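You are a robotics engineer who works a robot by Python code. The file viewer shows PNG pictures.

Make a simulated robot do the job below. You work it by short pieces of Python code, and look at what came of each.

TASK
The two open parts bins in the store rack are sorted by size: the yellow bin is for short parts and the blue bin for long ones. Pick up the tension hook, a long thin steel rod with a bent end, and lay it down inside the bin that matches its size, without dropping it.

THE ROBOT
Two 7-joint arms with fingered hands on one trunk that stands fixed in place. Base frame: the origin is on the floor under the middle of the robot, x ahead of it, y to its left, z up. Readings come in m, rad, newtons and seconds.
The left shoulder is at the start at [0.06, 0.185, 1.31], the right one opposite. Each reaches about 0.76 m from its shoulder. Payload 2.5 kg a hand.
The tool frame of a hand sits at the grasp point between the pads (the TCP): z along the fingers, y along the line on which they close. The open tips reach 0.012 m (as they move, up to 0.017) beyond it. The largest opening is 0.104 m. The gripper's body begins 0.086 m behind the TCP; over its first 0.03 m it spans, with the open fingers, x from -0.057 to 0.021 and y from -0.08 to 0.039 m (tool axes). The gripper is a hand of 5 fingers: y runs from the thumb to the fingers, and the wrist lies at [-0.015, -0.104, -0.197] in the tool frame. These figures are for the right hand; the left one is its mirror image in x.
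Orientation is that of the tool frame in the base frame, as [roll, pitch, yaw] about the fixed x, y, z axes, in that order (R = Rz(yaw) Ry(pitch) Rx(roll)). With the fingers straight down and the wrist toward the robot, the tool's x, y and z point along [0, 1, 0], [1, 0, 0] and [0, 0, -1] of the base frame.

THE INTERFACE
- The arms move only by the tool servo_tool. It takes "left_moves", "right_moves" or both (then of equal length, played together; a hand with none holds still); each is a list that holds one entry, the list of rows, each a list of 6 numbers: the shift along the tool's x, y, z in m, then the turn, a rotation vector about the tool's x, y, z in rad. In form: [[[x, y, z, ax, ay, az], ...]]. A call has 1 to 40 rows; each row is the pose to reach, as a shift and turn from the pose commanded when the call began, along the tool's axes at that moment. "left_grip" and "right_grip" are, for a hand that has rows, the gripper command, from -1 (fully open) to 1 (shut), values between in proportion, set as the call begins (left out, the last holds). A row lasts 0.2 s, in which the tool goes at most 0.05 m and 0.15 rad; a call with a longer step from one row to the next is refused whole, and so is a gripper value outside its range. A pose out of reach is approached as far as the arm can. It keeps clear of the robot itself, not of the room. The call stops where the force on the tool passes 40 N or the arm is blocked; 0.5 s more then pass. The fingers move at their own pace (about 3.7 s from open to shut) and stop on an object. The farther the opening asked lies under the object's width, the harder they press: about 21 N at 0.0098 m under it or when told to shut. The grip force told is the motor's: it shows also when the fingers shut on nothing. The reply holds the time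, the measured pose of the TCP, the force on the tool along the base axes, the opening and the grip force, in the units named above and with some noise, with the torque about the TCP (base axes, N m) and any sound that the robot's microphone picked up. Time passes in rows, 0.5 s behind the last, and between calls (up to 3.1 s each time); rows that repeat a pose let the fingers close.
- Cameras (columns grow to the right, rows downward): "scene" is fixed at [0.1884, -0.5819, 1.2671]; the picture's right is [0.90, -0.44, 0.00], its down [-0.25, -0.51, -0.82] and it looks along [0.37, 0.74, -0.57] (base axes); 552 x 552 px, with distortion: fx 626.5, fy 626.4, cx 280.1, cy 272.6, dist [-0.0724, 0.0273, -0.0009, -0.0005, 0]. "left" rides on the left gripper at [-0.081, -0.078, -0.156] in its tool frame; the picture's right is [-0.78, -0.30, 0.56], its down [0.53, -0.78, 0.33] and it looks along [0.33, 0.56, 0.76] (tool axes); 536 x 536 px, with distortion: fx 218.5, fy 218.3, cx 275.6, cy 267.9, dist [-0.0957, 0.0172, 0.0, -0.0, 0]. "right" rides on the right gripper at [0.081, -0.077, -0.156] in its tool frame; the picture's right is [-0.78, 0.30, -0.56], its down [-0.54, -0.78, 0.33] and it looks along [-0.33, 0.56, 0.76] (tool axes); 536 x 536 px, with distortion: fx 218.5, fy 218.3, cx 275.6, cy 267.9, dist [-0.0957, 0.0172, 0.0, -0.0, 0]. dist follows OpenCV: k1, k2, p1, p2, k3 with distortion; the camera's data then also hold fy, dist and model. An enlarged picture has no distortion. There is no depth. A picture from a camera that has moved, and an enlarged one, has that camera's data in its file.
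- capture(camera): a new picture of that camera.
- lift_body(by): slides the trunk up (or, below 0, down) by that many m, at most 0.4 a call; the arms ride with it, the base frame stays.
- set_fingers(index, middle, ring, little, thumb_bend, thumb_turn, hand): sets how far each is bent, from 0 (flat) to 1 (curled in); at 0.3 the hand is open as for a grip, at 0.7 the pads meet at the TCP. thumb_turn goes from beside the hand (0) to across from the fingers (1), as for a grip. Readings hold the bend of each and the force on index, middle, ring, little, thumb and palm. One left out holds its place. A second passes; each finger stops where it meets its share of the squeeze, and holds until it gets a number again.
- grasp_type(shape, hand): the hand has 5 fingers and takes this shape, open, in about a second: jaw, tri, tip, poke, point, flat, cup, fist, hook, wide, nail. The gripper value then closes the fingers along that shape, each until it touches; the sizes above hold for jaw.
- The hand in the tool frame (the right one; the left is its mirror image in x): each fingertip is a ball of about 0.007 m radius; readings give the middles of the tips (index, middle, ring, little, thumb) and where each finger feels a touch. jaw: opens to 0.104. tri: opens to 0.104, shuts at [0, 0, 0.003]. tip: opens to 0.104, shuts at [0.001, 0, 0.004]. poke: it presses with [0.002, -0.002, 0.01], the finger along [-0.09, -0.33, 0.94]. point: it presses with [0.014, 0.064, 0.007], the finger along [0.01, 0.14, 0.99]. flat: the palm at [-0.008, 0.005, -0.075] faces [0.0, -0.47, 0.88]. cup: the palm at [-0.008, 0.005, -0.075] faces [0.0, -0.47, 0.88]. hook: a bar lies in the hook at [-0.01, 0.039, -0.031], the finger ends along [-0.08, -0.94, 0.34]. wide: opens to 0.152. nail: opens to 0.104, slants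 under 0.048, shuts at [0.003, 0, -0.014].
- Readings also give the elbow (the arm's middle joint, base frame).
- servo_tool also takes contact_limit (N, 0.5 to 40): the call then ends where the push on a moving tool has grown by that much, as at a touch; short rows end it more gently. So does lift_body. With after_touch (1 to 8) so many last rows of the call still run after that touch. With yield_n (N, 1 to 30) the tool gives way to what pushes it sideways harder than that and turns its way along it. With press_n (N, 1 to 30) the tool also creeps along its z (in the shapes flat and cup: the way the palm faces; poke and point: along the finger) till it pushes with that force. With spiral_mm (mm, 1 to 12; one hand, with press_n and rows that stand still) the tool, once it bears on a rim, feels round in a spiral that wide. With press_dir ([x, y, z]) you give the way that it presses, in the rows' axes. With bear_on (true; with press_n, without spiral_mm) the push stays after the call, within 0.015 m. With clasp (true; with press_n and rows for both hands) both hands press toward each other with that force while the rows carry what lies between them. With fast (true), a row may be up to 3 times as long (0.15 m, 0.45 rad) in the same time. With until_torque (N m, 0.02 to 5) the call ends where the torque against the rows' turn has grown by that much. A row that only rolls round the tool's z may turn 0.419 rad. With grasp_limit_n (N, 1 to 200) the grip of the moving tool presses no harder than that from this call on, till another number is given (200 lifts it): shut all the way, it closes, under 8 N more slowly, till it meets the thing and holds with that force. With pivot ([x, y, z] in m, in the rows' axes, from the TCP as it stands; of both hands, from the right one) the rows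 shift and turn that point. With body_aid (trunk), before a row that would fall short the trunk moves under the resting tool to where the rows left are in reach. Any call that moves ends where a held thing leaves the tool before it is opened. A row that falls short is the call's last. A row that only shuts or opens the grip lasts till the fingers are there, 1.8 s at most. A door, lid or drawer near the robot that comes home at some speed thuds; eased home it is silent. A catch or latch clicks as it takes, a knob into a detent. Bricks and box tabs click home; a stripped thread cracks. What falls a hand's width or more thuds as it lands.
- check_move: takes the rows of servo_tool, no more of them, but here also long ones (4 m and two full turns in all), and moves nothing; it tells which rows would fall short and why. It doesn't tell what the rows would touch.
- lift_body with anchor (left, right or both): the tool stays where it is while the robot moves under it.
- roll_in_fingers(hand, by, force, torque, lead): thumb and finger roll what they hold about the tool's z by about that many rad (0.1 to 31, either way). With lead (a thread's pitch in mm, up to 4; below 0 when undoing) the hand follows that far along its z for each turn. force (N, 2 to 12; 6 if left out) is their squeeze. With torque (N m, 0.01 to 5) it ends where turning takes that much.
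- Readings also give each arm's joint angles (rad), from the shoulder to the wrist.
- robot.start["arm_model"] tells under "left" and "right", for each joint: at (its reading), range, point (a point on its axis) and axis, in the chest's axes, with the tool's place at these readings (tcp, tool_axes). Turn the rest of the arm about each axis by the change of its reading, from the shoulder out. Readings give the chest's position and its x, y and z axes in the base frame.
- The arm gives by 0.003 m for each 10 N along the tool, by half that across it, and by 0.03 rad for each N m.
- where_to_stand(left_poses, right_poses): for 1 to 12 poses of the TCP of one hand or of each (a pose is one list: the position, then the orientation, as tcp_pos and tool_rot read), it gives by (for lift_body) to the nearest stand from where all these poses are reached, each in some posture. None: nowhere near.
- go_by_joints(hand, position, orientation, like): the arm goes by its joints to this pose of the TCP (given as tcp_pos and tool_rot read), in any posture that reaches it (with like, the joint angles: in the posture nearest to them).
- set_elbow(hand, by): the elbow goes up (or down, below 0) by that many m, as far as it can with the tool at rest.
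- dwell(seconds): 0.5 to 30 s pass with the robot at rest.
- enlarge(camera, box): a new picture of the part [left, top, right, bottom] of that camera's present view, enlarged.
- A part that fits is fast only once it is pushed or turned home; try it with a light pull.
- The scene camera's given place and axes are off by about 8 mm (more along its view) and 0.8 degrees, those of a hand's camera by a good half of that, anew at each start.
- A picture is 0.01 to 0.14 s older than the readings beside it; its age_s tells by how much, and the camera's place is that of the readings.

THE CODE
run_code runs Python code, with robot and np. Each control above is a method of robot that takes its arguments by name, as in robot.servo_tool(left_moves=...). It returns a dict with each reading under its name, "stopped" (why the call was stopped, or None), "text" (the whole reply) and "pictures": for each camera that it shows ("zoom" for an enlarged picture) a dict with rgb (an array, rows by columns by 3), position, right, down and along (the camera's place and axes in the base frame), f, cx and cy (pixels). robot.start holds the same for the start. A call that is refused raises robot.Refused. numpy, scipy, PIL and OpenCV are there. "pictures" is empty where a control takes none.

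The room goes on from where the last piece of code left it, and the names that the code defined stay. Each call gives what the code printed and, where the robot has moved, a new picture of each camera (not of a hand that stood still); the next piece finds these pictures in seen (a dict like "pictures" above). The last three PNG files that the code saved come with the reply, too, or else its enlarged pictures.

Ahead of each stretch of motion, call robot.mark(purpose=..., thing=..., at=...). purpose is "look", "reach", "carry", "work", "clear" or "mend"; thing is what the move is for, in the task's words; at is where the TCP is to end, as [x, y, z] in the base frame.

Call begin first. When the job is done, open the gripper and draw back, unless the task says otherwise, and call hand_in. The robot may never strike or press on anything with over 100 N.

Request:
begin()

```text
The code runs in /workdir/runs/start0.
time_s: 0.0
left_tcp_pos: [0.3499, 0.1573, 1.0147]
left_tool_rot: [3.14, 0.0, 1.571]
left_ft_force: [-0.3, -0.1, 0.0]
left_wrist_torque: [0.02, -0.01, -0.01]
left_width: 0.1038
left_grasp_force: 0.0
left_shape: jaw
left_bend: [0.3, 0.3, 0.3, 0.3, 0.3, 0.97]
left_finger forces: [0.0, 0.1, 0.0, 0.0, 0.0, 0.1]
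left_fingertips: [[-0.0067, 0.0576, 0.0033], [0.0114, 0.0589, 0.0039], [0.0279, 0.06, 0.0004], [0.0423, 0.0568, -0.0192], [-0.0007, -0.0586, 0.0022]]
left_joint angles: [-0.058, 0.321, -0.206, 2.482, 0.106, -1.724, 0.382]
left_elbow: [0.0654, 0.2654, 1.0534]
right_tcp_pos: [0.3579, -0.1373, 1.068]
right_tool_rot: [-3.14, 0.001, 1.571]
right_ft_force: [-0.6, 0.9, 0.0]
right_wrist_torque: [-0.02, 0.02, 0.01]
right_width: 0.1036
right_grasp_force: 0.1
right_shape: jaw
right_bend: [0.3, 0.3, 0.3, 0.3, 0.3, 0.97]
right_finger forces: [0.1, 0.1, 0.1, 0.0, 0.0, 0.1]
right_fingertips: [[0.0062, 0.058, 0.003], [-0.0109, 0.0586, 0.0043], [-0.0278, 0.0587, -0.0011], [-0.0424, 0.0566, -0.019], [-0.0001, -0.0585, 0.002]]
right_joint angles: [0.471, 0.745, -0.627, 2.51, 0.476, -1.845, 0.984]
right_elbow: [0.1692, -0.3569, 1.1332]
trunk travel left (down, up): [-0.705, 0.235]
chest position: [-0.0003, 0.0004, 1.3082]
chest axes: [[1.0, 0.0, 0.0], [0.0, 1.0, 0.0], [0.0, 0.0, 1.0]]
at 0 s; pictures: scene, right, left
```

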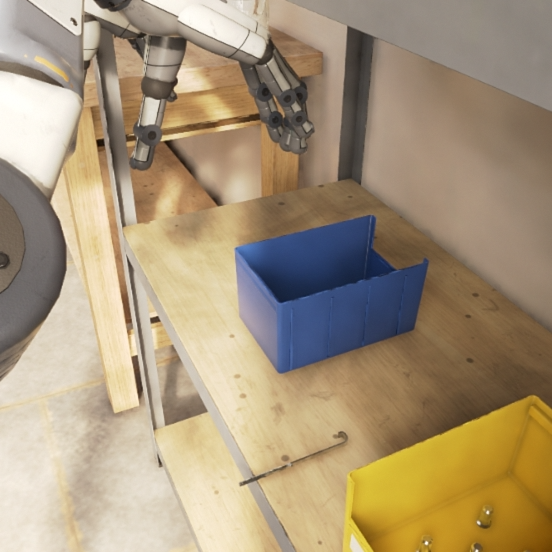

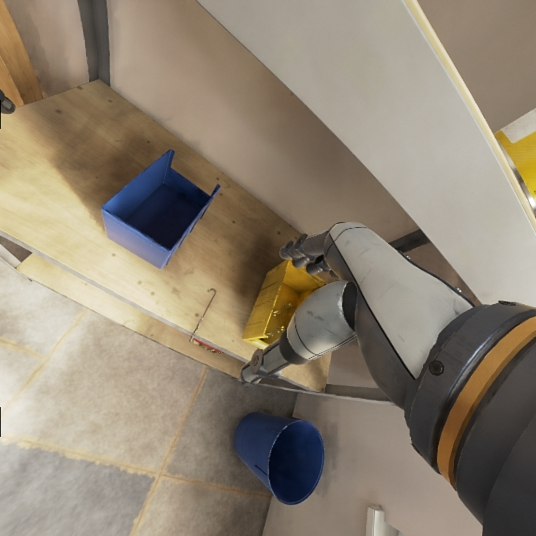

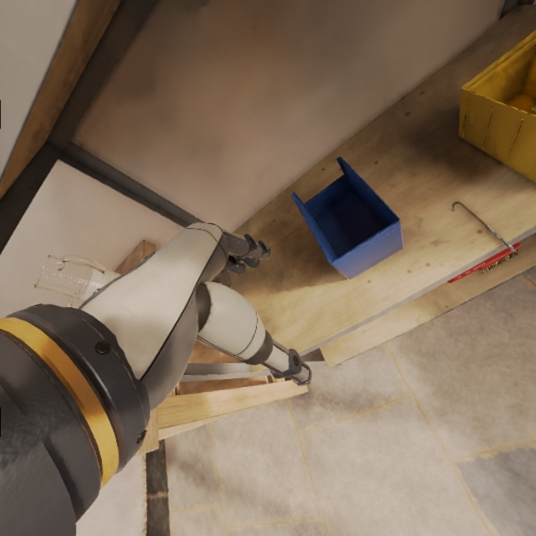

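```python
import pickle
from PIL import Image
print(robot.start.keys())
for k,p in robot.start['pictures'].items():
    print(k,{a:b for a,b in p.items() if a!='rgb'})
print(robot.start['arm_model'])
z1=robot.enlarge(camera='scene',box=[220,390,370,540])
z2=robot.enlarge(camera='right',box=[160,275,250,365])
z3=robot.enlarge(camera='left',box=[436,185,536,285])
for z in (z1,z2,z3):
    print(z['text']); print({a:(b if a!='rgb' else b.shape) for a,b in z['pictures']['zoom'].items()})
```

```text
dict_keys(['stopped', 'text', 'time_s', 'left_tcp_pos', 'left_tool_rot', 'left_ft_force', 'left_wrist_torque', 'left_width', 'left_grasp_force', 'left_shape', 'left_bend', 'left_finger forces', 'left_fingertips', 'left_joint angles', 'left_elbow', 'right_tcp_pos', 'right_tool_rot', 'right_ft_force', 'right_wrist_torque', 'right_width', 'right_grasp_force', 'right_shape', 'right_bend', 'right_finger forces', 'right_fingertips', 'right_joint angles', 'right_elbow', 'trunk travel left (down, up)', 'chest position', 'chest axes', 'pictures', 'arm_model'])
scene {'position': array([ 0.1884, -0.5819,  1.2671]), 'right': array([ 0.8957, -0.4447,  0.    ]), 'down': array([-0.2521, -0.5077, -0.8238]), 'along': array([ 0.3664,  0.7378, -0.5669]), 'f': 626.5, 'cx': 280.1, 'cy': 272.6, 'fy': 626.4, 'dist': array([-0.0724,  0.0273, -0.0009, -0.0005,  0.    ]), 'model': 'radial', 'age_s': 0.118}
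right {'position': array([ 0.2822, -0.0555,  1.2244]), 'right': array([ 0.2974, -0.7758,  0.5565]), 'down': array([-0.7778, -0.5349, -0.3299]), 'along': array([ 0.5536, -0.3347, -0.7625]), 'f': 218.5, 'cx': 275.6, 'cy': 267.9, 'fy': 218.3, 'dist': array([-0.0957,  0.0172,  0.    , -0.    ,  0.    ]), 'model': 'radial', 'age_s': 0.114}
left {'position': array([0.2734, 0.0742, 1.1719]), 'right': array([-0.297 , -0.7757, -0.5568]), 'down': array([-0.776 ,  0.5359, -0.3326]), 'along': array([ 0.5563,  0.3333, -0.7611]), 'f': 218.5, 'cx': 275.6, 'cy': 267.9, 'fy': 218.3, 'dist': array([-0.0957,  0.0172,  0.    , -0.    ,  0.    ]), 'model': 'radial', 'age_s': 0.139}
{'left': {'at': [-0.05707, 0.32201, -0.20577, 2.48133, 0.10577, -1.72473, 0.3824], 'range': [[-1.15192, 2.96706], [-0.40143, 2.56563], [-2.56563, 2.56563], [0.03491, 2.51327], [-2.86234, 2.86234], [-2.00713, 2.00713], [-3.00197, 3.00197]], 'point': [[0.06, 0.1262, 0.0], [0.06, 0.185, 0.0], [0.0556, 0.2106, -0.0767], [0.0649, 0.2665, -0.2581], [0.1328, 0.2367, -0.2155], [0.246, 0.1715, -0.0963], [0.2791, 0.1715, -0.1403]], 'axis': [[0.0, -1.0, 0.0], [0.9984, 0.0, -0.057], [0.0541, -0.3164, 0.9471], [-0.2216, -0.9286, -0.2976], [-0.6399, 0.3687, -0.6742], [-0.298, -0.9278, -0.2246], [-0.6018, 0.0, 0.7986]], 'slides': [False, False, False, False, False, False, False], 'tcp': [0.3504, 0.1565, -0.2936], 'tool_axes': [[0.0, 1.0, 0.0], [1.0, 0.0, 0.0], [0.0, 0.0, -1.0]]}, 'right': {'at': [0.47194, 0.74595, -0.62588, 2.50996, 0.47647, -1.84534, 0.98384], 'range': [[-1.15192, 2.96706], [-0.40143, 2.56563], [-2.56563, 2.56563], [0.03491, 2.51327], [-2.86234, 2.86234], [-2.00713, 2.00713], [-3.00197, 3.00197]], 'point': [[0.06, -0.1262, 0.0], [0.06, -0.185, 0.0], [0.087, -0.24, -0.053], [0.1682, -0.3596, -0.1763], [0.2086, -0.294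, -0.1392], [0.2552, -0.1522, -0.0444], [0.2882, -0.1523, -0.0883]], 'axis': [[0.0, -1.0, 0.0], [-0.8907, 0.0, -0.4546], [0.3339, -0.6786, -0.6542], [0.2717, -0.5953, 0.7562], [0.2634, 0.8017, 0.5365], [0.666, -0.5535, 0.5001], [0.6003, -0.0002, -0.7998]], 'slides': [False, False, False, False, False, False, False], 'tcp': [0.3593, -0.1373, -0.2418], 'tool_axes': [[-0.0003, 1.0, -0.0005], [1.0, 0.0003, -0.0019], [-0.0019, -0.0005, -1.0]]}}
3.59 times; it has an f, cx and cy of its own
{'position': array([ 0.1884, -0.5819,  1.2671]), 'right': array([ 0.8957, -0.4447,  0.    ]), 'down': array([-0.2521, -0.5077, -0.8238]), 'along': array([ 0.3664,  0.7378, -0.5669]), 'f': 2248.8, 'cx': 221.3, 'cy': -423.0, 'age_s': 0.118, 'rgb': (552, 552, 3)}
5.62 times; it has an f, cx and cy of its own
{'position': array([ 0.2822, -0.0555,  1.2244]), 'right': array([ 0.2974, -0.7758,  0.5565]), 'down': array([-0.7778, -0.5349, -0.3299]), 'along': array([ 0.5536, -0.3347, -0.7625]), 'f': 1227.3, 'cx': 679.9, 'cy': -37.8, 'age_s': 0.114, 'rgb': (536, 536, 3)}
4.19 times; it has an f, cx and cy of its own
{'position': array([0.2734, 0.0742, 1.1719]), 'right': array([-0.297 , -0.7757, -0.5568]), 'down': array([-0.776 ,  0.5359, -0.3326]), 'along': array([ 0.5563,  0.3333, -0.7611]), 'f': 915.3, 'cx': -708.5, 'cy': 425.6, 'age_s': 0.139, 'rgb': (536, 536, 3)}
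at 0 s; pictures: 002_zoom.png, 003_zoom.png, 004_zoom.png
```

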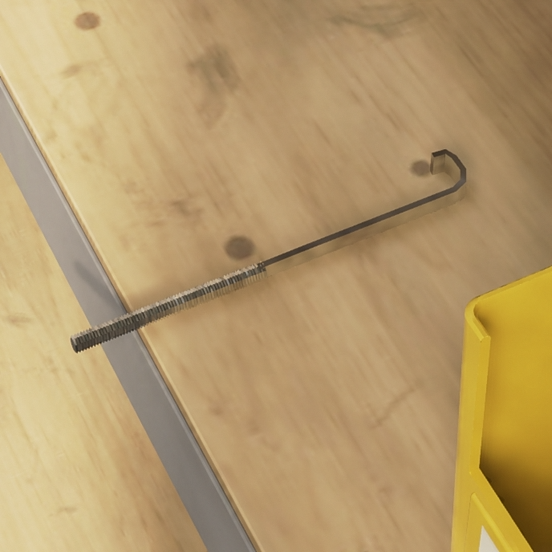

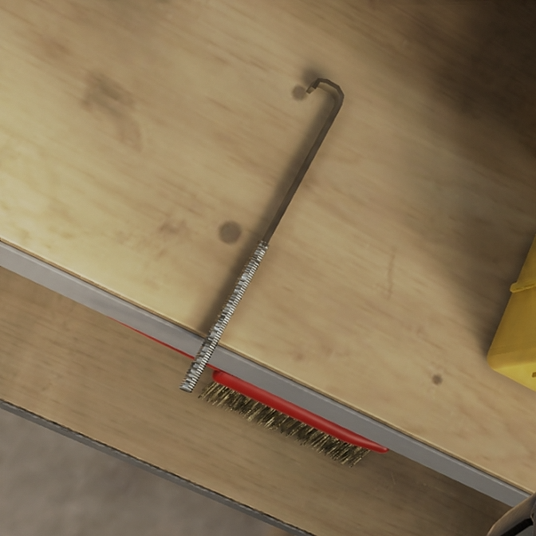

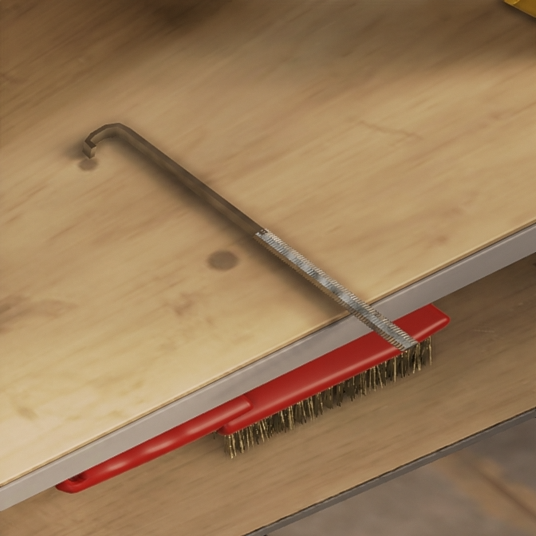

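```python
import cv2
from scipy.spatial.transform import Rotation as Rot
np.set_printoptions(precision=4,suppress=True)
def ray(p,uv):
    if 'dist' in p and p.get('dist') is not None:
        K=np.array([[p['f'],0,p['cx']],[0,p.get('fy',p['f']),p['cy']],[0,0,1]])
        x,y=cv2.undistortPointsIter(np.array([[uv]],float),K,np.array(p['dist']),None,None,(3,100,1e-9))[0,0]
    else:
        x=(uv[0]-p['cx'])/p['f'];y=(uv[1]-p['cy'])/p['f']
    d=p['right']*x+p['down']*y+p['along']
    return np.array(p['position']),d/np.linalg.norm(d)
def tri(*obs):
    A=np.zeros((3,3));b=np.zeros(3);rs=[ray(p,uv) for p,uv in obs]
    for o,d in rs:
        M=np.eye(3)-np.outer(d,d);A+=M;b+=M@o
    X=np.linalg.solve(A,b)
    return X,np.array([np.linalg.norm(np.cross(X-o,d)) for o,d in rs])
def onz(p,uv,z):
    o,d=ray(p,uv);return o+d*(z-o[2])/d[2]
def proj(p,X):
    v=np.array(X)-p['position'];c=np.array([v@p['right'],v@p['down'],v@p['along']])
    if 'dist' in p and p.get('dist') is not None:
        K=np.array([[p['f'],0,p['cx']],[0,p.get('fy',p['f']),p['cy']],[0,0,1]])
        return cv2.projectPoints(c.reshape(1,3),np.zeros(3),np.zeros(3),K,np.array(p['dist']))[0][0,0]
    return np.array([p['cx']+p['f']*c[0]/c[2],p['cy']+p['f']*c[1]/c[2]])
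ZS,ZR,ZL=[z['pictures']['zoom'] for z in (z1,z2,z3)]
F={'end':[(75,345),(186,389),(413,347)],'junc':[(264,267),(263,243),(260,232)],'knot':[(238,247),(230,232),(221,261)],'knot2':[(420,168),(299,93),(87,164)],'tip':[(434,172),(310,91),(91,155)],'bend':[(460,186),(339,98),(122,128)]}
for k,(a,b,c) in F.items():
    print(k,*tri((ZS,a),(ZR,b),(ZL,c)),'| RL',*tri((ZR,b),(ZL,c)))
zb1=robot.enlarge(camera='scene',box=[220,180,440,400])
zb2=robot.enlarge(camera='right',box=[90,135,235,280])
zb3=robot.enlarge(camera='left',box=[275,145,415,285])
```

```text
end [ 0.3589 -0.161   0.6664] [0.0129 0.006  0.007 ] | RL [ 0.3645 -0.16    0.6723] [0.0004 0.0004]
junc [ 0.4257 -0.1604  0.6676] [0.0126 0.0052 0.0075] | RL [ 0.4299 -0.1588  0.6757] [0.0009 0.0009]
knot [ 0.4242 -0.1457  0.6623] [0.0132 0.0058 0.0074] | RL [ 0.4298 -0.1455  0.6667] [0.0008 0.0008]
knot2 [ 0.4955 -0.1426  0.6625] [0.0129 0.0054 0.0075] | RL [ 0.4995 -0.1416  0.6696] [0.0009 0.0009]
tip [ 0.4986 -0.1465  0.6628] [0.0128 0.0057 0.0072] | RL [ 0.5029 -0.1457  0.6692] [0.0007 0.0007]
bend [ 0.5002 -0.1597  0.6689] [0.0125 0.0059 0.0068] | RL [ 0.5024 -0.1574  0.6795] [0.0002 0.0002]
at 0 s; pictures: 005_zoom.png, 006_zoom.png, 007_zoom.png
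```

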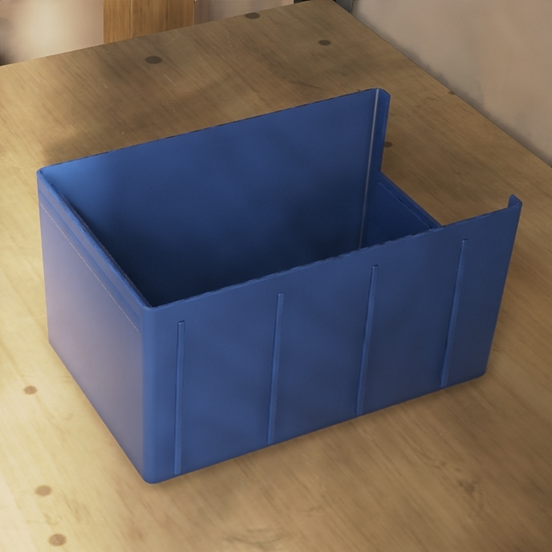

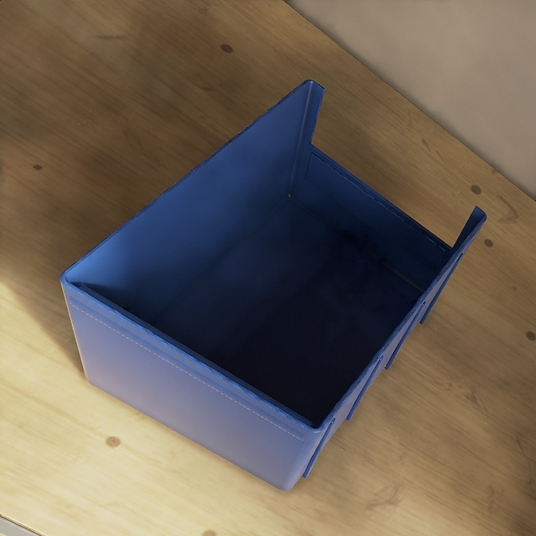

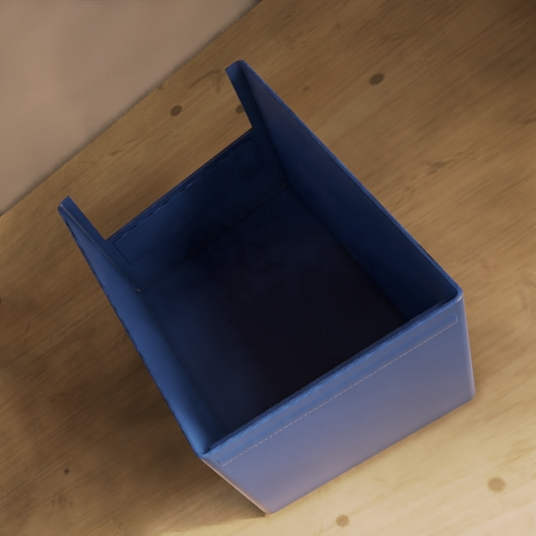

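```python
BS,BR,BL=[z['pictures']['zoom'] for z in (zb1,zb2,zb3)]
G={'NL':[(38,171),(62,278),(201,457)],'NR':[(148,312),(319,432),(462,293)],'FL':[(383,89),(309,80),(60,207)],'FR':[(521,203),(486,215),(241,61)],'NRb':[(151,483),(287,491),(474,397)],'NLb':[(49,342),(88,381),(268,514)],'k3':[(30,390),(113,442),(342,521)],'k4':[(43,491),(208,535),(496,485)]}
for k,(a,b,c) in G.items():
    print(k,*tri((BS,a),(BR,b),(BL,c)),'| RL',*tri((BR,b),(BL,c)))
from scipy.optimize import least_squares
def adj(p,e):
    q=dict(p);R=Rot.from_rotvec(e[3:]).as_matrix()
    q['position']=p['position']+e[:3]
    for a in('right','down','along'):q[a]=R@p[a]
    return q
obs=[(k,[(ZS,v[0]),(ZR,v[1]),(ZL,v[2])]) for k,v in F.items()]+[(k,[(BS,v[0]),(BR,v[1]),(BL,v[2])]) for k,v in G.items()]
X0=np.array([tri(*o)[0] for k,o in obs])
names=[k for k,o in obs]
def res(x):
    E=x[:18].reshape(3,6);X=x[18:-1].reshape(-1,3);r=[]
    for i,(k,o) in enumerate(obs):
        for j,(p,uv) in enumerate(o):
            r+=list((proj(adj(p,E[j]),X[i])-uv)/(2 if k.startswith('k') else 4))
        if k.startswith('k'): r.append((X[i,2]-x[-1])/0.0005)
    for j in range(3):
        s=1 if j==0 else 0.55
        r+=list(E[j,:3]/(0.006*s))+list(E[j,3:]/(0.009*s))
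    return np.array(r)
sol=least_squares(res,np.r_[np.zeros(18),X0.ravel(),0.665])
E=sol.x[:18].reshape(3,6);print(E,sol.x[-1],sol.cost)
P=dict(zip(names,sol.x[18:-1].reshape(-1,3)))
for k in P:print(k,P[k])
S0=robot.start['pictures']
for k in S0: Image.fromarray(S0[k]['rgb']).resize((1072,1072) if k!='scene' else (1104,1104),Image.LANCZOS).save(f's0_{k}.png')
```

```text
NL [0.4777 0.1278 0.7907] [0.01   0.0047 0.0054] | RL [0.4811 0.1269 0.7953] [0.0003 0.0003]
NR [ 0.4774 -0.0178  0.7894] [0.0112 0.0051 0.0061] | RL [ 0.4815 -0.0179  0.7937] [0.0004 0.0004]
FL [0.7099 0.1272 0.7883] [0.0081 0.0037 0.0049] | RL [0.7023 0.1247 0.801 ] [0.0002 0.0002]
FR [ 0.7074 -0.0183  0.7898] [0.0095 0.0047 0.0049] | RL [ 0.7056 -0.0179  0.798 ] [0.0001 0.0001]
NRb [ 0.4814 -0.014   0.6648] [0.011  0.0051 0.0059] | RL [ 0.4862 -0.0144  0.6678] [0.0004 0.0004]
NLb [0.481  0.1255 0.6658] [0.012  0.0046 0.0074] | RL [0.4858 0.1246 0.6701] [0.0014 0.0014]
k3 [0.453  0.0894 0.6644] [0.0118 0.0048 0.007 ] | RL [0.457  0.0883 0.6711] [0.001 0.001]
k4 [0.4274 0.0082 0.663 ] [0.0125 0.0054 0.0072] | RL [0.4308 0.0079 0.6733] [0.0006 0.0006]
[[ 0.0101 -0.0007  0.0005 -0.0042 -0.012   0.0012]
 [-0.0009 -0.0007 -0.0004  0.0007  0.0008 -0.0037]
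 [-0.0022  0.0009  0.0002  0.0014  0.0023 -0.001 ]] 0.658834219498711 5.431477431588421
end [ 0.3632 -0.1624  0.6638]
junc [ 0.4305 -0.1621  0.6646]
knot [ 0.4291 -0.1472  0.6589]
knot2 [ 0.501  -0.1444  0.6589]
tip [ 0.5041 -0.1483  0.6593]
bend [ 0.5055 -0.1619  0.6657]
NL [0.4849 0.1299 0.7844]
NR [ 0.4834 -0.0186  0.7851]
FL [0.7218 0.1296 0.7819]
FR [ 0.7168 -0.0194  0.7856]
NRb [ 0.4875 -0.0146  0.6602]
NLb [0.488  0.127  0.6593]
k3 [0.4592 0.0902 0.6588]
k4 [0.4326 0.0078 0.6588]
at 0 s; pictures: s0_scene.png, s0_right.png, s0_left.png
```

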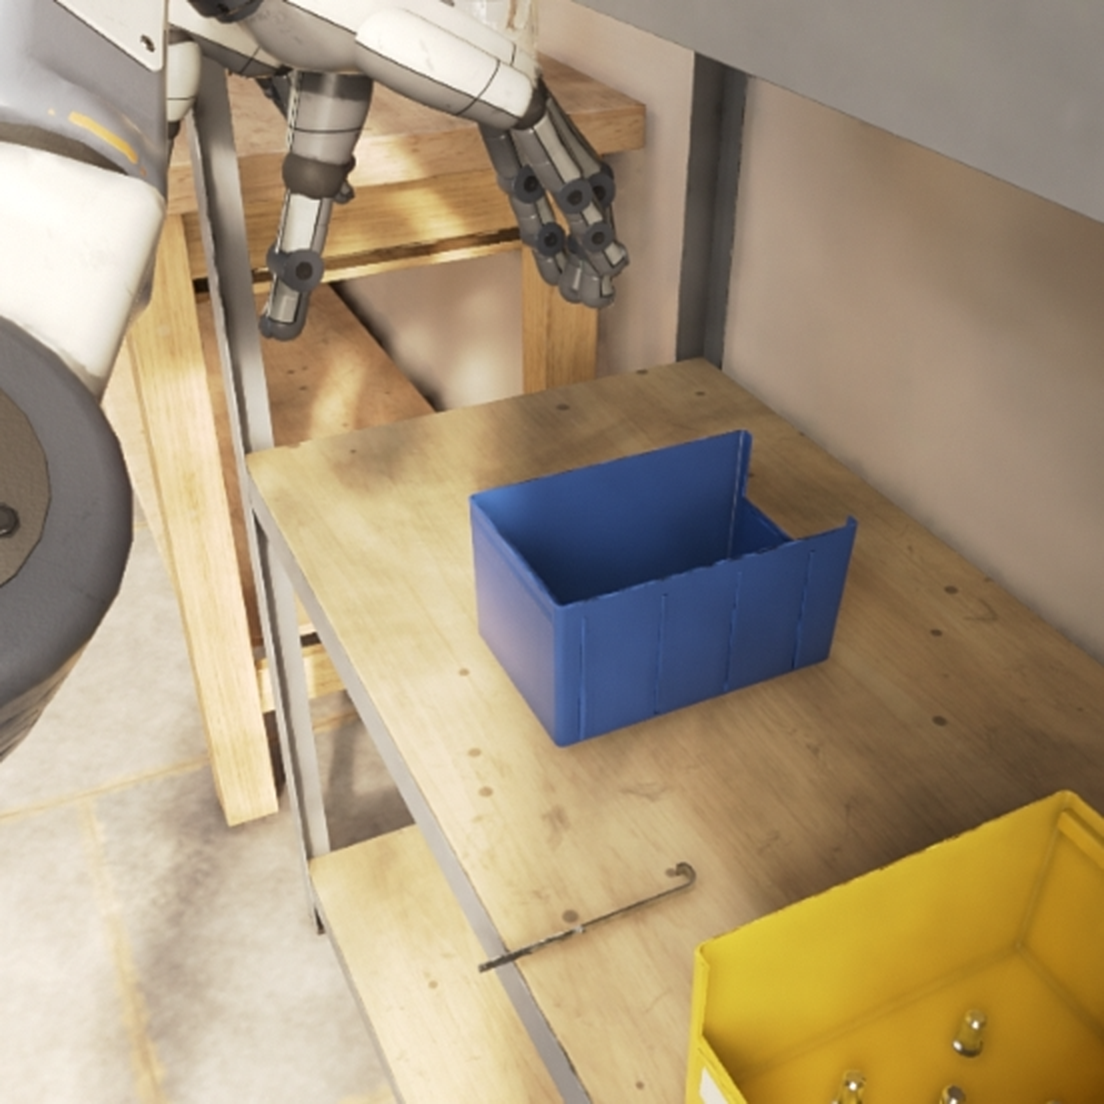

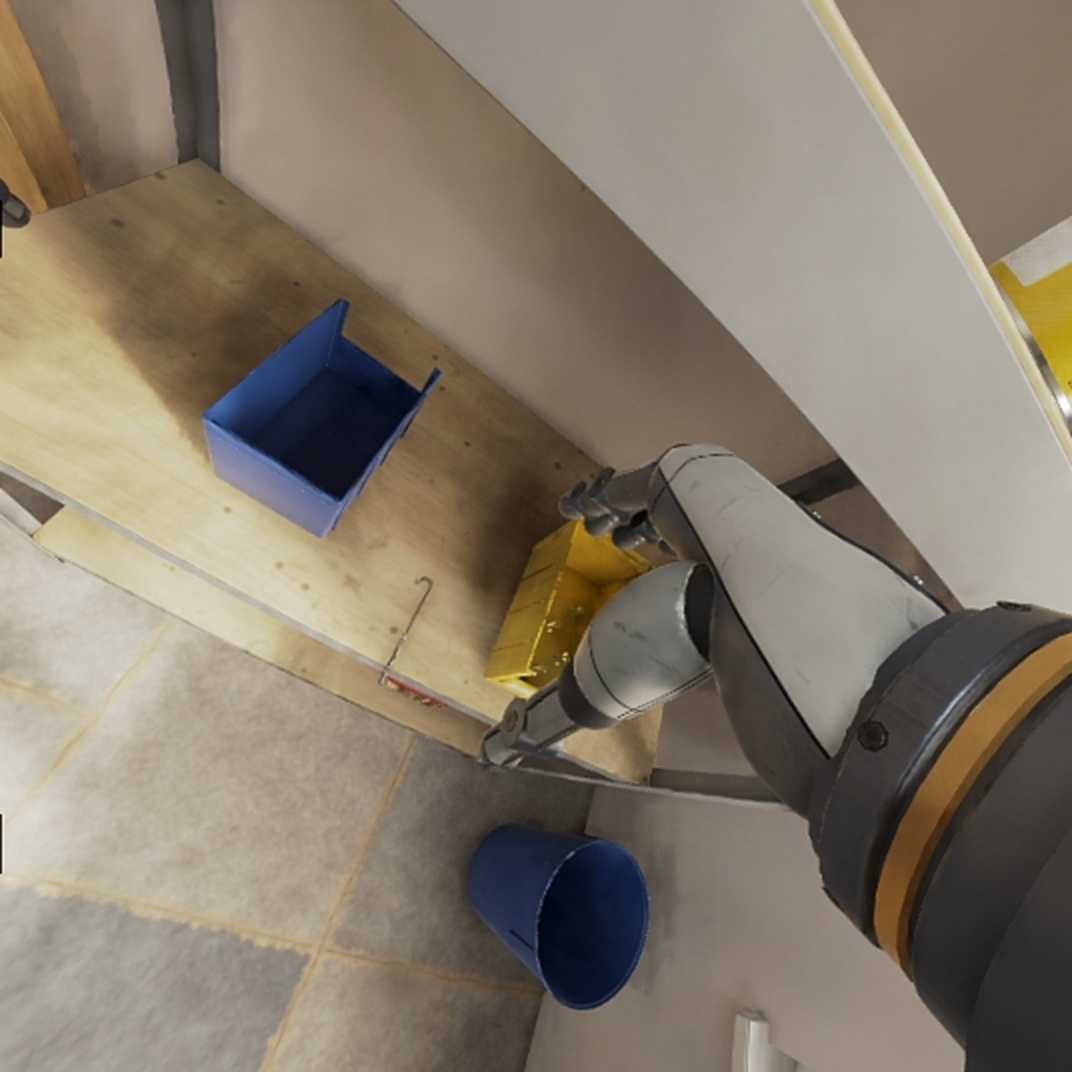

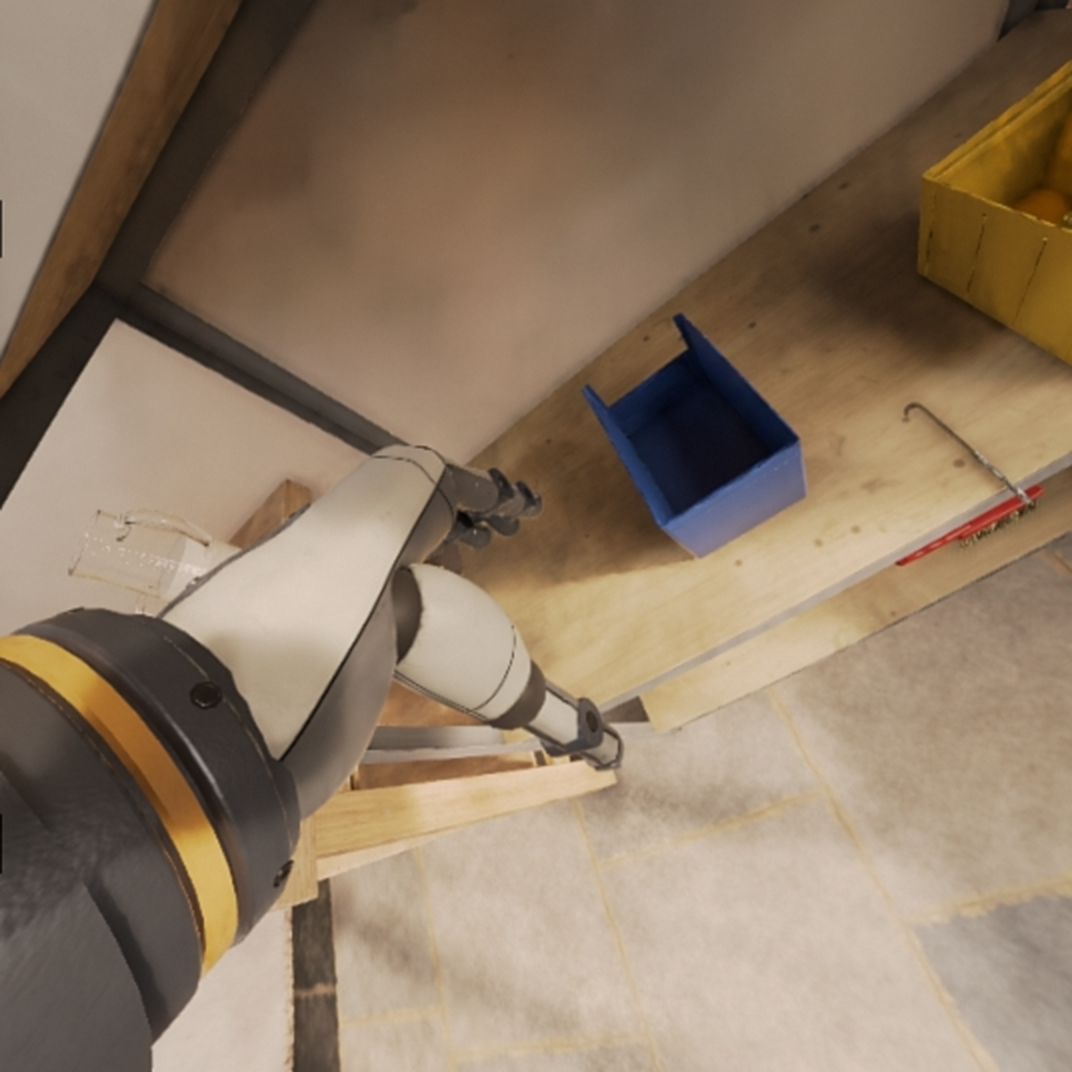

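```python
AS,AR,AL=adj(S0['scene'],E[0]),adj(S0['right'],E[1]),adj(S0['left'],E[2])
def onx(p,uv,x):
    o,d=ray(p,uv);return o+d*(x-o[0])/d[0]
print('shelf front edge',onz(adj(ZS,E[0]),(135,325),0.659),onz(adj(ZR,E[1]),(215,345),0.659),onz(adj(ZL,E[2]),(360,310),0.659),onz(AS,(124,228),0.659))
print('back',onz(AS,(352,180),0.659),onz(AR,(99,80),0.659))
for x in (0.37,0.385,0.40):
    print(x,'lower edge',[onx(AR,uv,x) for uv in [(200,3),(350,150),(472,297)]],[onx(AS,uv,x) for uv in [(300,5),(550,110)]],[onx(AL,uv,x) for uv in [(75,0),(0,155)]])
    print('upper',[onx(AR,uv,x) for uv in [(415,0),(495,135)]])
print('yellow far rim',tri((AS,(532,396)),(AL,(461,89))))
print('yellow far bottom',onz(AL,(459,136),0.659))
print('yellow near bottom',onz(adj(ZR,E[1]),(489,362),0.659))
print('yellow near rim',onz(AS,(348,475),0.785),onz(AS,(532,396),0.785))
print('posts',onz(AR,(324,392),0.659),onz(AS,(124,228),0.659))
```

```text
shelf front edge [ 0.385  -0.1605  0.659 ] [ 0.3846 -0.1652  0.659 ] [ 0.3849 -0.1638  0.659 ] [0.3958 0.4721 0.659 ]
back [0.9024 0.4648 0.659 ] [0.9007 0.4744 0.659 ]
0.37 lower edge [array([ 0.37  , -0.0148,  1.1933]), array([ 0.37  , -0.0816,  1.1932]), array([ 0.37  , -0.199 ,  1.1911])] [array([ 0.37  , -0.2628,  1.1968]), array([ 0.37  , -0.4426,  1.1968])] [array([0.37  , 0.0949, 1.1868]), array([0.37  , 0.1526, 1.1887])]
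upper [array([ 0.37  , -0.0636,  1.2293]), array([ 0.37  , -0.1093,  1.2299])]
0.385 lower edge [array([ 0.385 , -0.0078,  1.1881]), array([ 0.385 , -0.0858,  1.1879]), array([ 0.385 , -0.2231,  1.1855])] [array([ 0.385 , -0.2348,  1.1906]), array([ 0.385 , -0.4304,  1.1906])] [array([0.385 , 0.0979, 1.1891]), array([0.385 , 0.1644, 1.1912])]
upper [array([ 0.385 , -0.0648,  1.2302]), array([ 0.385 , -0.1183,  1.2309])]
0.4 lower edge [array([ 0.4   , -0.0008,  1.1829]), array([ 0.4   , -0.0901,  1.1827]), array([ 0.4   , -0.2473,  1.1799])] [array([ 0.4   , -0.2069,  1.1844]), array([ 0.4   , -0.4182,  1.1844])] [array([0.4   , 0.1009, 1.1913]), array([0.4   , 0.1762, 1.1937])]
upper [array([ 0.4   , -0.0661,  1.2311]), array([ 0.4   , -0.1273,  1.2319])]
yellow far rim (array([ 0.6585, -0.2807,  0.7836]), array([0.0001, 0.0001]))
yellow far bottom [ 0.657  -0.2856  0.659 ]
yellow near bottom [ 0.43   -0.2856  0.659 ]
yellow near rim [ 0.4253 -0.281   0.785 ] [ 0.6573 -0.2816  0.785 ]
posts [ 0.3901 -0.6201  0.659 ] [0.3958 0.4721 0.659 ]
at 0 s; pictures: none, as the robot has not moved
```

```python
R0=np.array([[0,1,0],[1,0,0],[0,0,-1.]]).T
def ori(yaw,roll=0,pitch=0):
    # yaw about base z from the start orientation, roll about tool x (wrist over the tips), pitch about base y (wrist toward the robot); degrees
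    return Rot.from_euler('y',-pitch,degrees=True).as_matrix()@Rot.from_euler('z',yaw,degrees=True).as_matrix()@R0@Rot.from_euler('x',roll,degrees=True).as_matrix()
def pose(p,R): return [float(v) for v in list(p)+list(Rot.from_matrix(R).as_euler('xyz'))]
WL=np.array([0.015,-0.104,-0.197]);WR=WL*[-1,1,1]
for nm,s,W in(('left',-1,WL),('right',1,WR)):
    g=pose([0.435,-0.162,0.655],ori(90*s))
    print(nm,'grasp',robot.where_to_stand(**{nm+'_poses':[g]})['text'])
    for yaw,roll,pitch in[(90,17,0),(90,17,6),(70,17,0),(70,17,5),(60,17,0)]:
        R=ori(yaw*s,roll,pitch);p=np.array([0.578,0.056-s*0.008,0.655])
        print(nm,yaw,roll,pitch,'wrist',p+R@W,robot.where_to_stand(**{nm+'_poses':[g,pose(p,R),pose(p+[0,0,0.16],R)]})['text'])
```

```text
left grasp by: -0.4
left 90 17 0 wrist [0.593  0.1059 0.8738] by: None
left 90 17 6 wrist [0.57   0.1059 0.8742] by: None
left 70 17 0 wrist [0.5778 0.1085 0.8738] by: None
left 70 17 5 wrist [0.5587 0.1085 0.8729] by: None
left 60 17 0 wrist [0.5701 0.1078 0.8738] by: None
right grasp by: -0.3
right 90 17 0 wrist [0.593  0.0061 0.8738] by: None
right 90 17 6 wrist [0.57   0.0061 0.8742] by: None
right 70 17 0 wrist [0.5778 0.0035 0.8738] by: None
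right 70 17 5 wrist [0.5587 0.0035 0.8729] by: None
right 60 17 0 wrist [0.5701 0.0042 0.8738] by: None
at 0 s; pictures: scene
```

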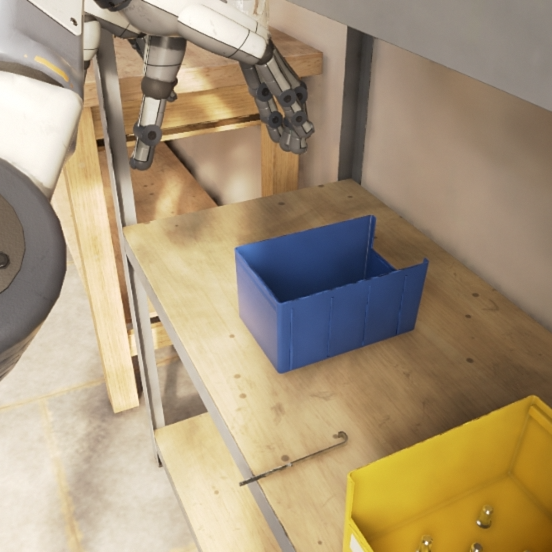

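```python
AM=robot.start['arm_model']
def fk(h,q,chest=np.zeros(3)):
    m=AM[h];R=np.eye(3);t=np.zeros(3);pts=[]
    for i in range(7):
        a=np.array(m['axis'][i]);a=a/np.linalg.norm(a);p=np.array(m['point'][i])
        pts.append(R@p+t+chest)
        Ri=Rot.from_rotvec(a*(q[i]-m['at'][i])).as_matrix()
        t=t+R@(p-Ri@p);R=R@Ri
    return R@np.array(m['tcp'])+t+chest,R@np.array(m['tool_axes']).T,np.array(pts)
for q4 in (0.035,0.1,0.2,0.3,0.4,0.5,0.6,0.8):
    q=list(AM['left']['at']);q[3]=q4
    pts=fk('left',q)[2];print(q4,np.linalg.norm(pts[5]-pts[1]))
import time
for nm,s,W in(('left',-1,WL),('right',1,WR)):
  for yaw,roll,pitch in[(90,17,0),(70,17,5),(60,17,10)]:
    for x in (0.58,0.56,0.54,0.52,0.50):
        R=ori(yaw*s,roll,pitch);p=np.array([x,0.056-s*0.008,0.655]);w=p+R@W
        t=robot.where_to_stand(**{nm+'_poses':[pose(p,R)]})['text']
        print(nm,yaw,roll,pitch,x,'wrist',w,'hor',np.hypot(w[0]-0.06,w[1]+s*0.185).round(3),t, robot.where_to_stand(**{nm+'_poses':[pose(p+[0,0,0.15],R)]})['text'])
```

```text
0.035 0.5305858321436632
0.1 0.5313053066239951
0.2 0.5313167704716604
0.3 0.530000684041677
0.4 0.5273603403427748
0.5 0.5234023459422059
0.6 0.5181366046526223
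0.8 0.5037378281958927
left 90 17 0 0.58 wrist [0.595  0.1059 0.8738] hor 0.541 by: None by: None
left 90 17 0 0.56 wrist [0.575  0.1059 0.8738] hor 0.521 by: None by: None
left 90 17 0 0.54 wrist [0.555  0.1059 0.8738] hor 0.501 by: -0.4 by: -0.3
left 90 17 0 0.52 wrist [0.535  0.1059 0.8738] hor 0.482 by: -0.4 by: -0.3
left 90 17 0 0.5 wrist [0.515  0.1059 0.8738] hor 0.462 by: -0.4 by: -0.3
left 70 17 5 0.58 wrist [0.5607 0.1085 0.8729] hor 0.507 by: None by: None
left 70 17 5 0.56 wrist [0.5407 0.1085 0.8729] hor 0.487 by: -0.4 by: -0.3
left 70 17 5 0.54 wrist [0.5207 0.1085 0.8729] hor 0.467 by: -0.4 by: -0.3
left 70 17 5 0.52 wrist [0.5007 0.1085 0.8729] hor 0.447 by: -0.4 by: -0.3
left 70 17 5 0.5 wrist [0.4807 0.1085 0.8729] hor 0.428 by: -0.4 by: -0.3
left 60 17 10 0.58 wrist [0.5342 0.1078 0.8691] hor 0.48 by: -0.4 by: -0.3
left 60 17 10 0.56 wrist [0.5142 0.1078 0.8691] hor 0.461 by: -0.4 by: -0.3
left 60 17 10 0.54 wrist [0.4942 0.1078 0.8691] hor 0.441 by: -0.4 by: -0.3
left 60 17 10 0.52 wrist [0.4742 0.1078 0.8691] hor 0.421 by: -0.4 by: -0.3
left 60 17 10 0.5 wrist [0.4542 0.1078 0.8691] hor 0.402 by: -0.3 by: -0.2
right 90 17 0 0.58 wrist [0.595  0.0061 0.8738] hor 0.568 by: None by: None
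right 90 17 0 0.56 wrist [0.575  0.0061 0.8738] hor 0.549 by: None by: None
right 90 17 0 0.54 wrist [0.555  0.0061 0.8738] hor 0.531 by: None by: None
right 90 17 0 0.52 wrist [0.535  0.0061 0.8738] hor 0.512 by: None by: None
right 90 17 0 0.5 wrist [0.515  0.0061 0.8738] hor 0.494 by: -0.4 by: -0.3
right 70 17 5 0.58 wrist [0.5607 0.0035 0.8729] hor 0.535 by: None by: None
right 70 17 5 0.56 wrist [0.5407 0.0035 0.8729] hor 0.516 by: None by: None
right 70 17 5 0.54 wrist [0.5207 0.0035 0.8729] hor 0.498 by: -0.4 by: -0.3
right 70 17 5 0.52 wrist [0.5007 0.0035 0.8729] hor 0.479 by: -0.4 by: -0.3
right 70 17 5 0.5 wrist [0.4807 0.0035 0.8729] hor 0.461 by: -0.4 by: -0.3
right 60 17 10 0.58 wrist [0.5342 0.0042 0.8691] hor 0.511 by: None by: None
right 60 17 10 0.56 wrist [0.5142 0.0042 0.8691] hor 0.492 by: -0.4 by: -0.3
right 60 17 10 0.54 wrist [0.4942 0.0042 0.8691] hor 0.474 by: -0.4 by: -0.3
right 60 17 10 0.52 wrist [0.4742 0.0042 0.8691] hor 0.455 by: -0.4 by: -0.3
right 60 17 10 0.5 wrist [0.4542 0.0042 0.8691] hor 0.437 by: -0.4 by: -0.3
at 0 s; pictures: scene
```

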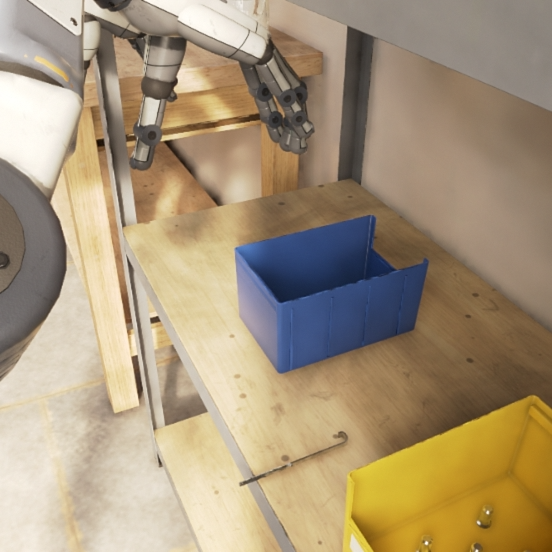

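```python
from scipy.spatial.transform import Slerp
last=robot.start
def cur(h,r=None):
    r=r or last
    return np.array(r[h+'_tcp_pos']),Rot.from_euler('xyz',r[h+'_tool_rot']).as_matrix()
def rows_from(p0,Rs,poses):
    return [[float(v) for v in list(Rs.T@(np.array(p)-p0))+list(Rot.from_matrix(Rs.T@R).as_rotvec())] for p,R in poses]
p0,Rs=cur('left')
for dz in (0.30,0.35):
  for x in (0.555,0.57,0.585):
    up=np.array([0,0,dz])
    way=[([0.36,-0.05,0.73],ori(-55)),([0.43,-0.162,0.70],ori(-90)),([0.43,-0.162,0.652],ori(-90)),([0.43,-0.162,0.75],ori(-90)),([0.46,-0.10,0.82],ori(-80,8)),([x,0.064,0.81],ori(-60,18)),([x,0.064,0.657],ori(-60,18))]
    r=robot.check_move(left_moves=[rows_from(p0,Rs,[(np.array(p)+up,R) for p,R in way])])
    print(dz,x,np.linalg.norm(np.array(way[-1][0])+up+way[-1][1]@WL-[0.06,0.185,1.308]),r['text'])
p0,Rs=cur('right')
for tgt in ([0.28,-0.33,1.05],[0.28,-0.34,1.068],[0.29,-0.33,1.068]):
    print(robot.check_move(right_moves=[rows_from(p0,Rs,[(p0+(np.array(tgt)-p0)*t,Rs) for t in np.linspace(0.1,1,10)])])['text'])
```

```text
0.3 0.555 0.5127170376306769 every row is in reach
left fingertips at the last pose, as now bent (base frame): [[0.577, 0.013, 0.937], [0.592, 0.021, 0.936], [0.608, 0.028, 0.939], [0.623, 0.033, 0.958], [0.527, 0.112, 0.974]]
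0.3 0.57 0.5270417148209784 every row is in reach
left fingertips at the last pose, as now bent (base frame): [[0.592, 0.013, 0.937], [0.607, 0.021, 0.936], [0.623, 0.028, 0.939], [0.638, 0.033, 0.958], [0.542, 0.112, 0.974]]
0.3 0.585 0.541402971589645 left hand would fall short: row 7 (row 7: the arm is stretched; short by 0.044 m and 0.0 rad; the last pose is in reach with the trunk moved by -0.05 m; with body_aid the robot looks for a place from which the rows are in reach)
left fingertips at the last pose, as now bent (base frame): [[0.607, 0.013, 0.937], [0.622, 0.021, 0.936], [0.638, 0.028, 0.939], [0.653, 0.033, 0.958], [0.557, 0.112, 0.974]]
0.35 0.555 0.5022234072494939 every row is in reach
left fingertips at the last pose, as now bent (base frame): [[0.577, 0.013, 0.987], [0.592, 0.021, 0.986], [0.608, 0.028, 0.989], [0.623, 0.033, 1.008], [0.527, 0.112, 1.024]]
0.35 0.57 0.5168390071133868 every row is in reach
left fingertips at the last pose, as now bent (base frame): [[0.592, 0.013, 0.987], [0.607, 0.021, 0.986], [0.623, 0.028, 0.989], [0.638, 0.033, 1.008], [0.542, 0.112, 1.024]]
0.35 0.585 0.5314760274543076 every row is in reach
left fingertips at the last pose, as now bent (base frame): [[0.607, 0.013, 0.987], [0.622, 0.021, 0.986], [0.638, 0.028, 0.989], [0.653, 0.033, 1.008], [0.557, 0.112, 1.024]]
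right hand would fall short: row 1, 2, 3, 4, 5, 6, 7, 8, 9, 10 (row 1: joint 4 at its end (1 is at the shoulder); short by 0.019 m and 0.0 rad; another posture of the arm reaches the last pose; with body_aid the robot looks for a place from which the rows are in reach)
right fingertips at the last pose, as now bent (base frame): [[0.339, -0.324, 1.047], [0.34, -0.341, 1.046], [0.34, -0.358, 1.05], [0.338, -0.373, 1.069], [0.222, -0.33, 1.048]]
right hand would fall short: row 1, 2, 3, 4, 5, 6, 7, 8, 9, 10 (row 1: joint 4 at its end (1 is at the shoulder); short by 0.02 m and 0.0 rad; another posture of the arm reaches the last pose; with body_aid the robot looks for a place from which the rows are in reach)
right fingertips at the last pose, as now bent (base frame): [[0.339, -0.334, 1.065], [0.34, -0.351, 1.064], [0.34, -0.368, 1.068], [0.338, -0.383, 1.087], [0.222, -0.34, 1.066]]
right hand would fall short: row 1, 2, 3, 4, 5, 6, 7, 8, 9, 10 (row 1: joint 4 at its end (1 is at the shoulder); short by 0.017 m and 0.0 rad; another posture of the arm reaches the last pose; with body_aid the robot looks for a place from which the rows are in reach)
right fingertips at the last pose, as now bent (base frame): [[0.349, -0.324, 1.065], [0.35, -0.341, 1.064], [0.35, -0.358, 1.068], [0.348, -0.373, 1.087], [0.232, -0.33, 1.066]]
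at 0 s; pictures: scene
```

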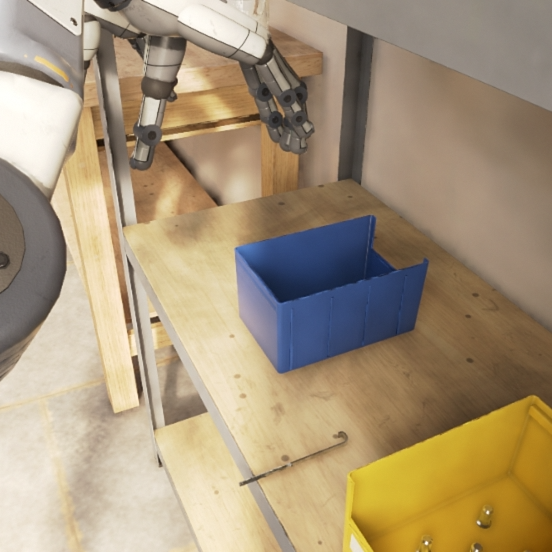

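```python
import itertools
BOX=np.array(list(itertools.product([-0.058,-0.017,0.024],[-0.068,0,0.074],[-0.129,-0.06,0.011])))
OBS={'shelf':([0.385,-0.63,0.62],[0.9,0.48,0.659]),'yellow':([0.424,-0.44,0.659],[0.66,-0.280,0.786]),'blue':([0.483,-0.02,0.659],[0.72,0.131,0.786]),'beam':([0.385,-0.63,1.188],[0.9,0.48,1.235])}
def clear(pts):
    out={}
    for k,(lo,hi) in OBS.items():
        d=np.maximum(np.maximum(np.array(lo)-pts,pts-np.array(hi)),0);out[k]=round(float(np.linalg.norm(d,axis=1).min()),3)
    return out
def sm(t): return t*t*(3-2*t)
def right_path(p0,Rs,N=16,yaw=20,pitch=-10):
    w0=p0+Rs@WR;sh=np.array([0.06,-0.185]);a0=np.arctan2(*(w0[:2]-sh)[::-1]);r0=np.linalg.norm(w0[:2]-sh)
    out=[];rv=Rot.from_matrix(Rs.T@(Rot.from_euler('z',yaw,degrees=True).as_matrix()@ori(0,0,pitch))).as_rotvec()
    for t in np.linspace(0,1,N+1)[1:]:
        s=sm(t);a=a0+(np.radians(-48)-a0)*s;r=r0+(0.22-r0)*s
        w=np.r_[sh+r*np.array([np.cos(a),np.sin(a)]),w0[2]-0.015*sm(min(1,2*t))]
        R=Rs@Rot.from_rotvec(rv*sm(min(1,t*1.7))).as_matrix()
        out.append((w-R@WR,R))
    return out
def bez(c,t):
    c=[np.array(v,float) for v in c]
    while len(c)>1:c=[a+(b-a)*t for a,b in zip(c,c[1:])]
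    return c[0]
def left_path(p0,zo=0,N=16):
    c=[p0,[0.345,0.03,0.715+zo],[0.37,-0.13,0.725+zo],[0.43,-0.162,0.705+zo]]
    return [(bez(c,sm(t)),ori(-90*sm(t))) for t in np.linspace(0,1,N+1)[1:]]
DZ=0.31
for yaw,pitch in((20,-10),(0,-12),(30,-5)):
    rp=right_path(*cur('right'),yaw=yaw,pitch=pitch);lp=left_path(cur('left')[0],DZ)
    print(yaw,pitch,rp[-1][0]-[0,0,DZ],clear(np.vstack([p-[0,0,DZ]+BOX@R.T for p,R in rp])),clear(np.vstack([p-[0,0,DZ]+(BOX*[-1,1,1])@R.T for p,R in lp])))
    print(min(np.linalg.norm((a+np.vstack([BOX,[0.081,-0.077,-0.156]])@Ra.T)[:,None]-(b+(np.vstack([BOX,[0.081,-0.077,-0.156]])*[-1,1,1])@Rb.T)[None],axis=2).min() for (a,Ra),(b,Rb) in zip(rp,lp)))
    print(robot.check_move(right_moves=[rows_from(*cur('right'),rp)],left_moves=[rows_from(*cur('left'),lp)])['text'])
```

```text
20 -10 [ 0.2662 -0.3111  0.7281] {'shelf': 0.045, 'yellow': 0.022, 'blue': 0.107, 'beam': 0.303} {'shelf': 0.035, 'yellow': 0.044, 'blue': 0.03, 'beam': 0.342}
0.02612997310174938
every row is in reach
left fingertips at the last pose, as now bent (base frame): [[0.424, -0.221, 1.013], [0.441, -0.222, 1.012], [0.458, -0.223, 1.016], [0.473, -0.22, 1.035], [0.43, -0.104, 1.014]]
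right fingertips at the last pose, as now bent (base frame): [[0.319, -0.286, 1.025], [0.325, -0.302, 1.024], [0.332, -0.317, 1.027], [0.338, -0.331, 1.047], [0.213, -0.331, 1.046]]
0 -12 [ 0.268  -0.3335  0.7259] {'shelf': 0.041, 'yellow': 0.013, 'blue': 0.109, 'beam': 0.303} {'shelf': 0.035, 'yellow': 0.044, 'blue': 0.03, 'beam': 0.342}
0.0673914422863252
every row is in reach
left fingertips at the last pose, as now bent (base frame): [[0.424, -0.221, 1.013], [0.441, -0.222, 1.012], [0.458, -0.223, 1.016], [0.473, -0.22, 1.035], [0.43, -0.104, 1.014]]
right fingertips at the last pose, as now bent (base frame): [[0.325, -0.327, 1.02], [0.326, -0.344, 1.019], [0.327, -0.361, 1.023], [0.329, -0.376, 1.042], [0.211, -0.333, 1.046]]
30 -5 [ 0.2746 -0.2923  0.7349] {'shelf': 0.058, 'yellow': 0.029, 'blue': 0.106, 'beam': 0.302} {'shelf': 0.035, 'yellow': 0.044, 'blue': 0.03, 'beam': 0.342}
0.023216770010672606
every row is in reach
left fingertips at the last pose, as now bent (base frame): [[0.424, -0.221, 1.013], [0.441, -0.222, 1.012], [0.458, -0.223, 1.016], [0.473, -0.22, 1.035], [0.43, -0.104, 1.014]]
right fingertips at the last pose, as now bent (base frame): [[0.323, -0.258, 1.036], [0.332, -0.273, 1.035], [0.341, -0.287, 1.039], [0.348, -0.3, 1.058], [0.225, -0.322, 1.048]]
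at 0 s; pictures: scene
```

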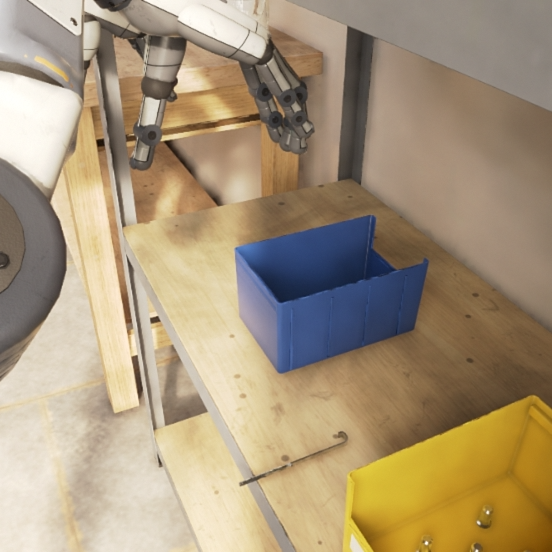

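```python
robot.mark(purpose='reach',thing='tension hook',at=[0.43,-0.162,0.665])
last=robot.lift_body(by=-0.31);print(last['stopped'])
last=robot.grasp_type(shape='nail',hand='left');print(last['text'])
```

```text
None
time_s: 5.3
left_tcp_pos: [0.349, 0.1557, 0.7065]
left_tool_rot: [3.14, 0.0, 1.571]
left_ft_force: [0.4, -1.1, -0.4]
left_wrist_torque: [-0.02, -0.02, -0.01]
left_width: 0.1017
left_grasp_force: 0.1
left_shape: nail
left_bend: [0.31, 0.9, 0.92, 0.92, 0.3, 0.97]
left_finger forces: [0.0, 0.0, 0.0, 0.0, 0.0, 0.1]
left_fingertips: [[0.0, 0.0562, 0.0032], [0.0093, -0.0034, -0.0432], [0.0246, -0.008, -0.0499], [0.0349, -0.0083, -0.0549], [-0.0007, -0.0586, 0.0022]]
left_joint angles: [-0.056, 0.323, -0.208, 2.482, 0.105, -1.726, 0.384]
left_elbow: [0.0656, 0.2664, 0.7419]
right_tcp_pos: [0.3599, -0.137, 0.7574]
right_tool_rot: [-3.14, 0.001, 1.571]
right_ft_force: [-0.1, 0.2, -0.3]
right_wrist_torque: [0.0, -0.02, -0.03]
right_width: 0.1036
right_grasp_force: 0.0
right_shape: jaw
right_bend: [0.3, 0.3, 0.3, 0.3, 0.3, 0.97]
right_finger forces: [0.0, 0.0, 0.1, 0.1, 0.0, 0.1]
right_fingertips: [[0.0062, 0.058, 0.003], [-0.0109, 0.0586, 0.0043], [-0.0278, 0.0587, -0.0011], [-0.0424, 0.0566, -0.019], [-0.0001, -0.0585, 0.002]]
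right_joint angles: [0.473, 0.747, -0.627, 2.51, 0.478, -1.845, 0.984]
right_elbow: [0.1699, -0.3595, 0.8238]
trunk travel left (down, up): [-0.395, 0.545]
chest position: [0.0001, 0.0004, 1.0]
chest axes: [[1.0, 0.0, 0.0], [0.0, 1.0, 0.0], [0.0, 0.0, 1.0]]
at 5 s; pictures: scene, right, left
```

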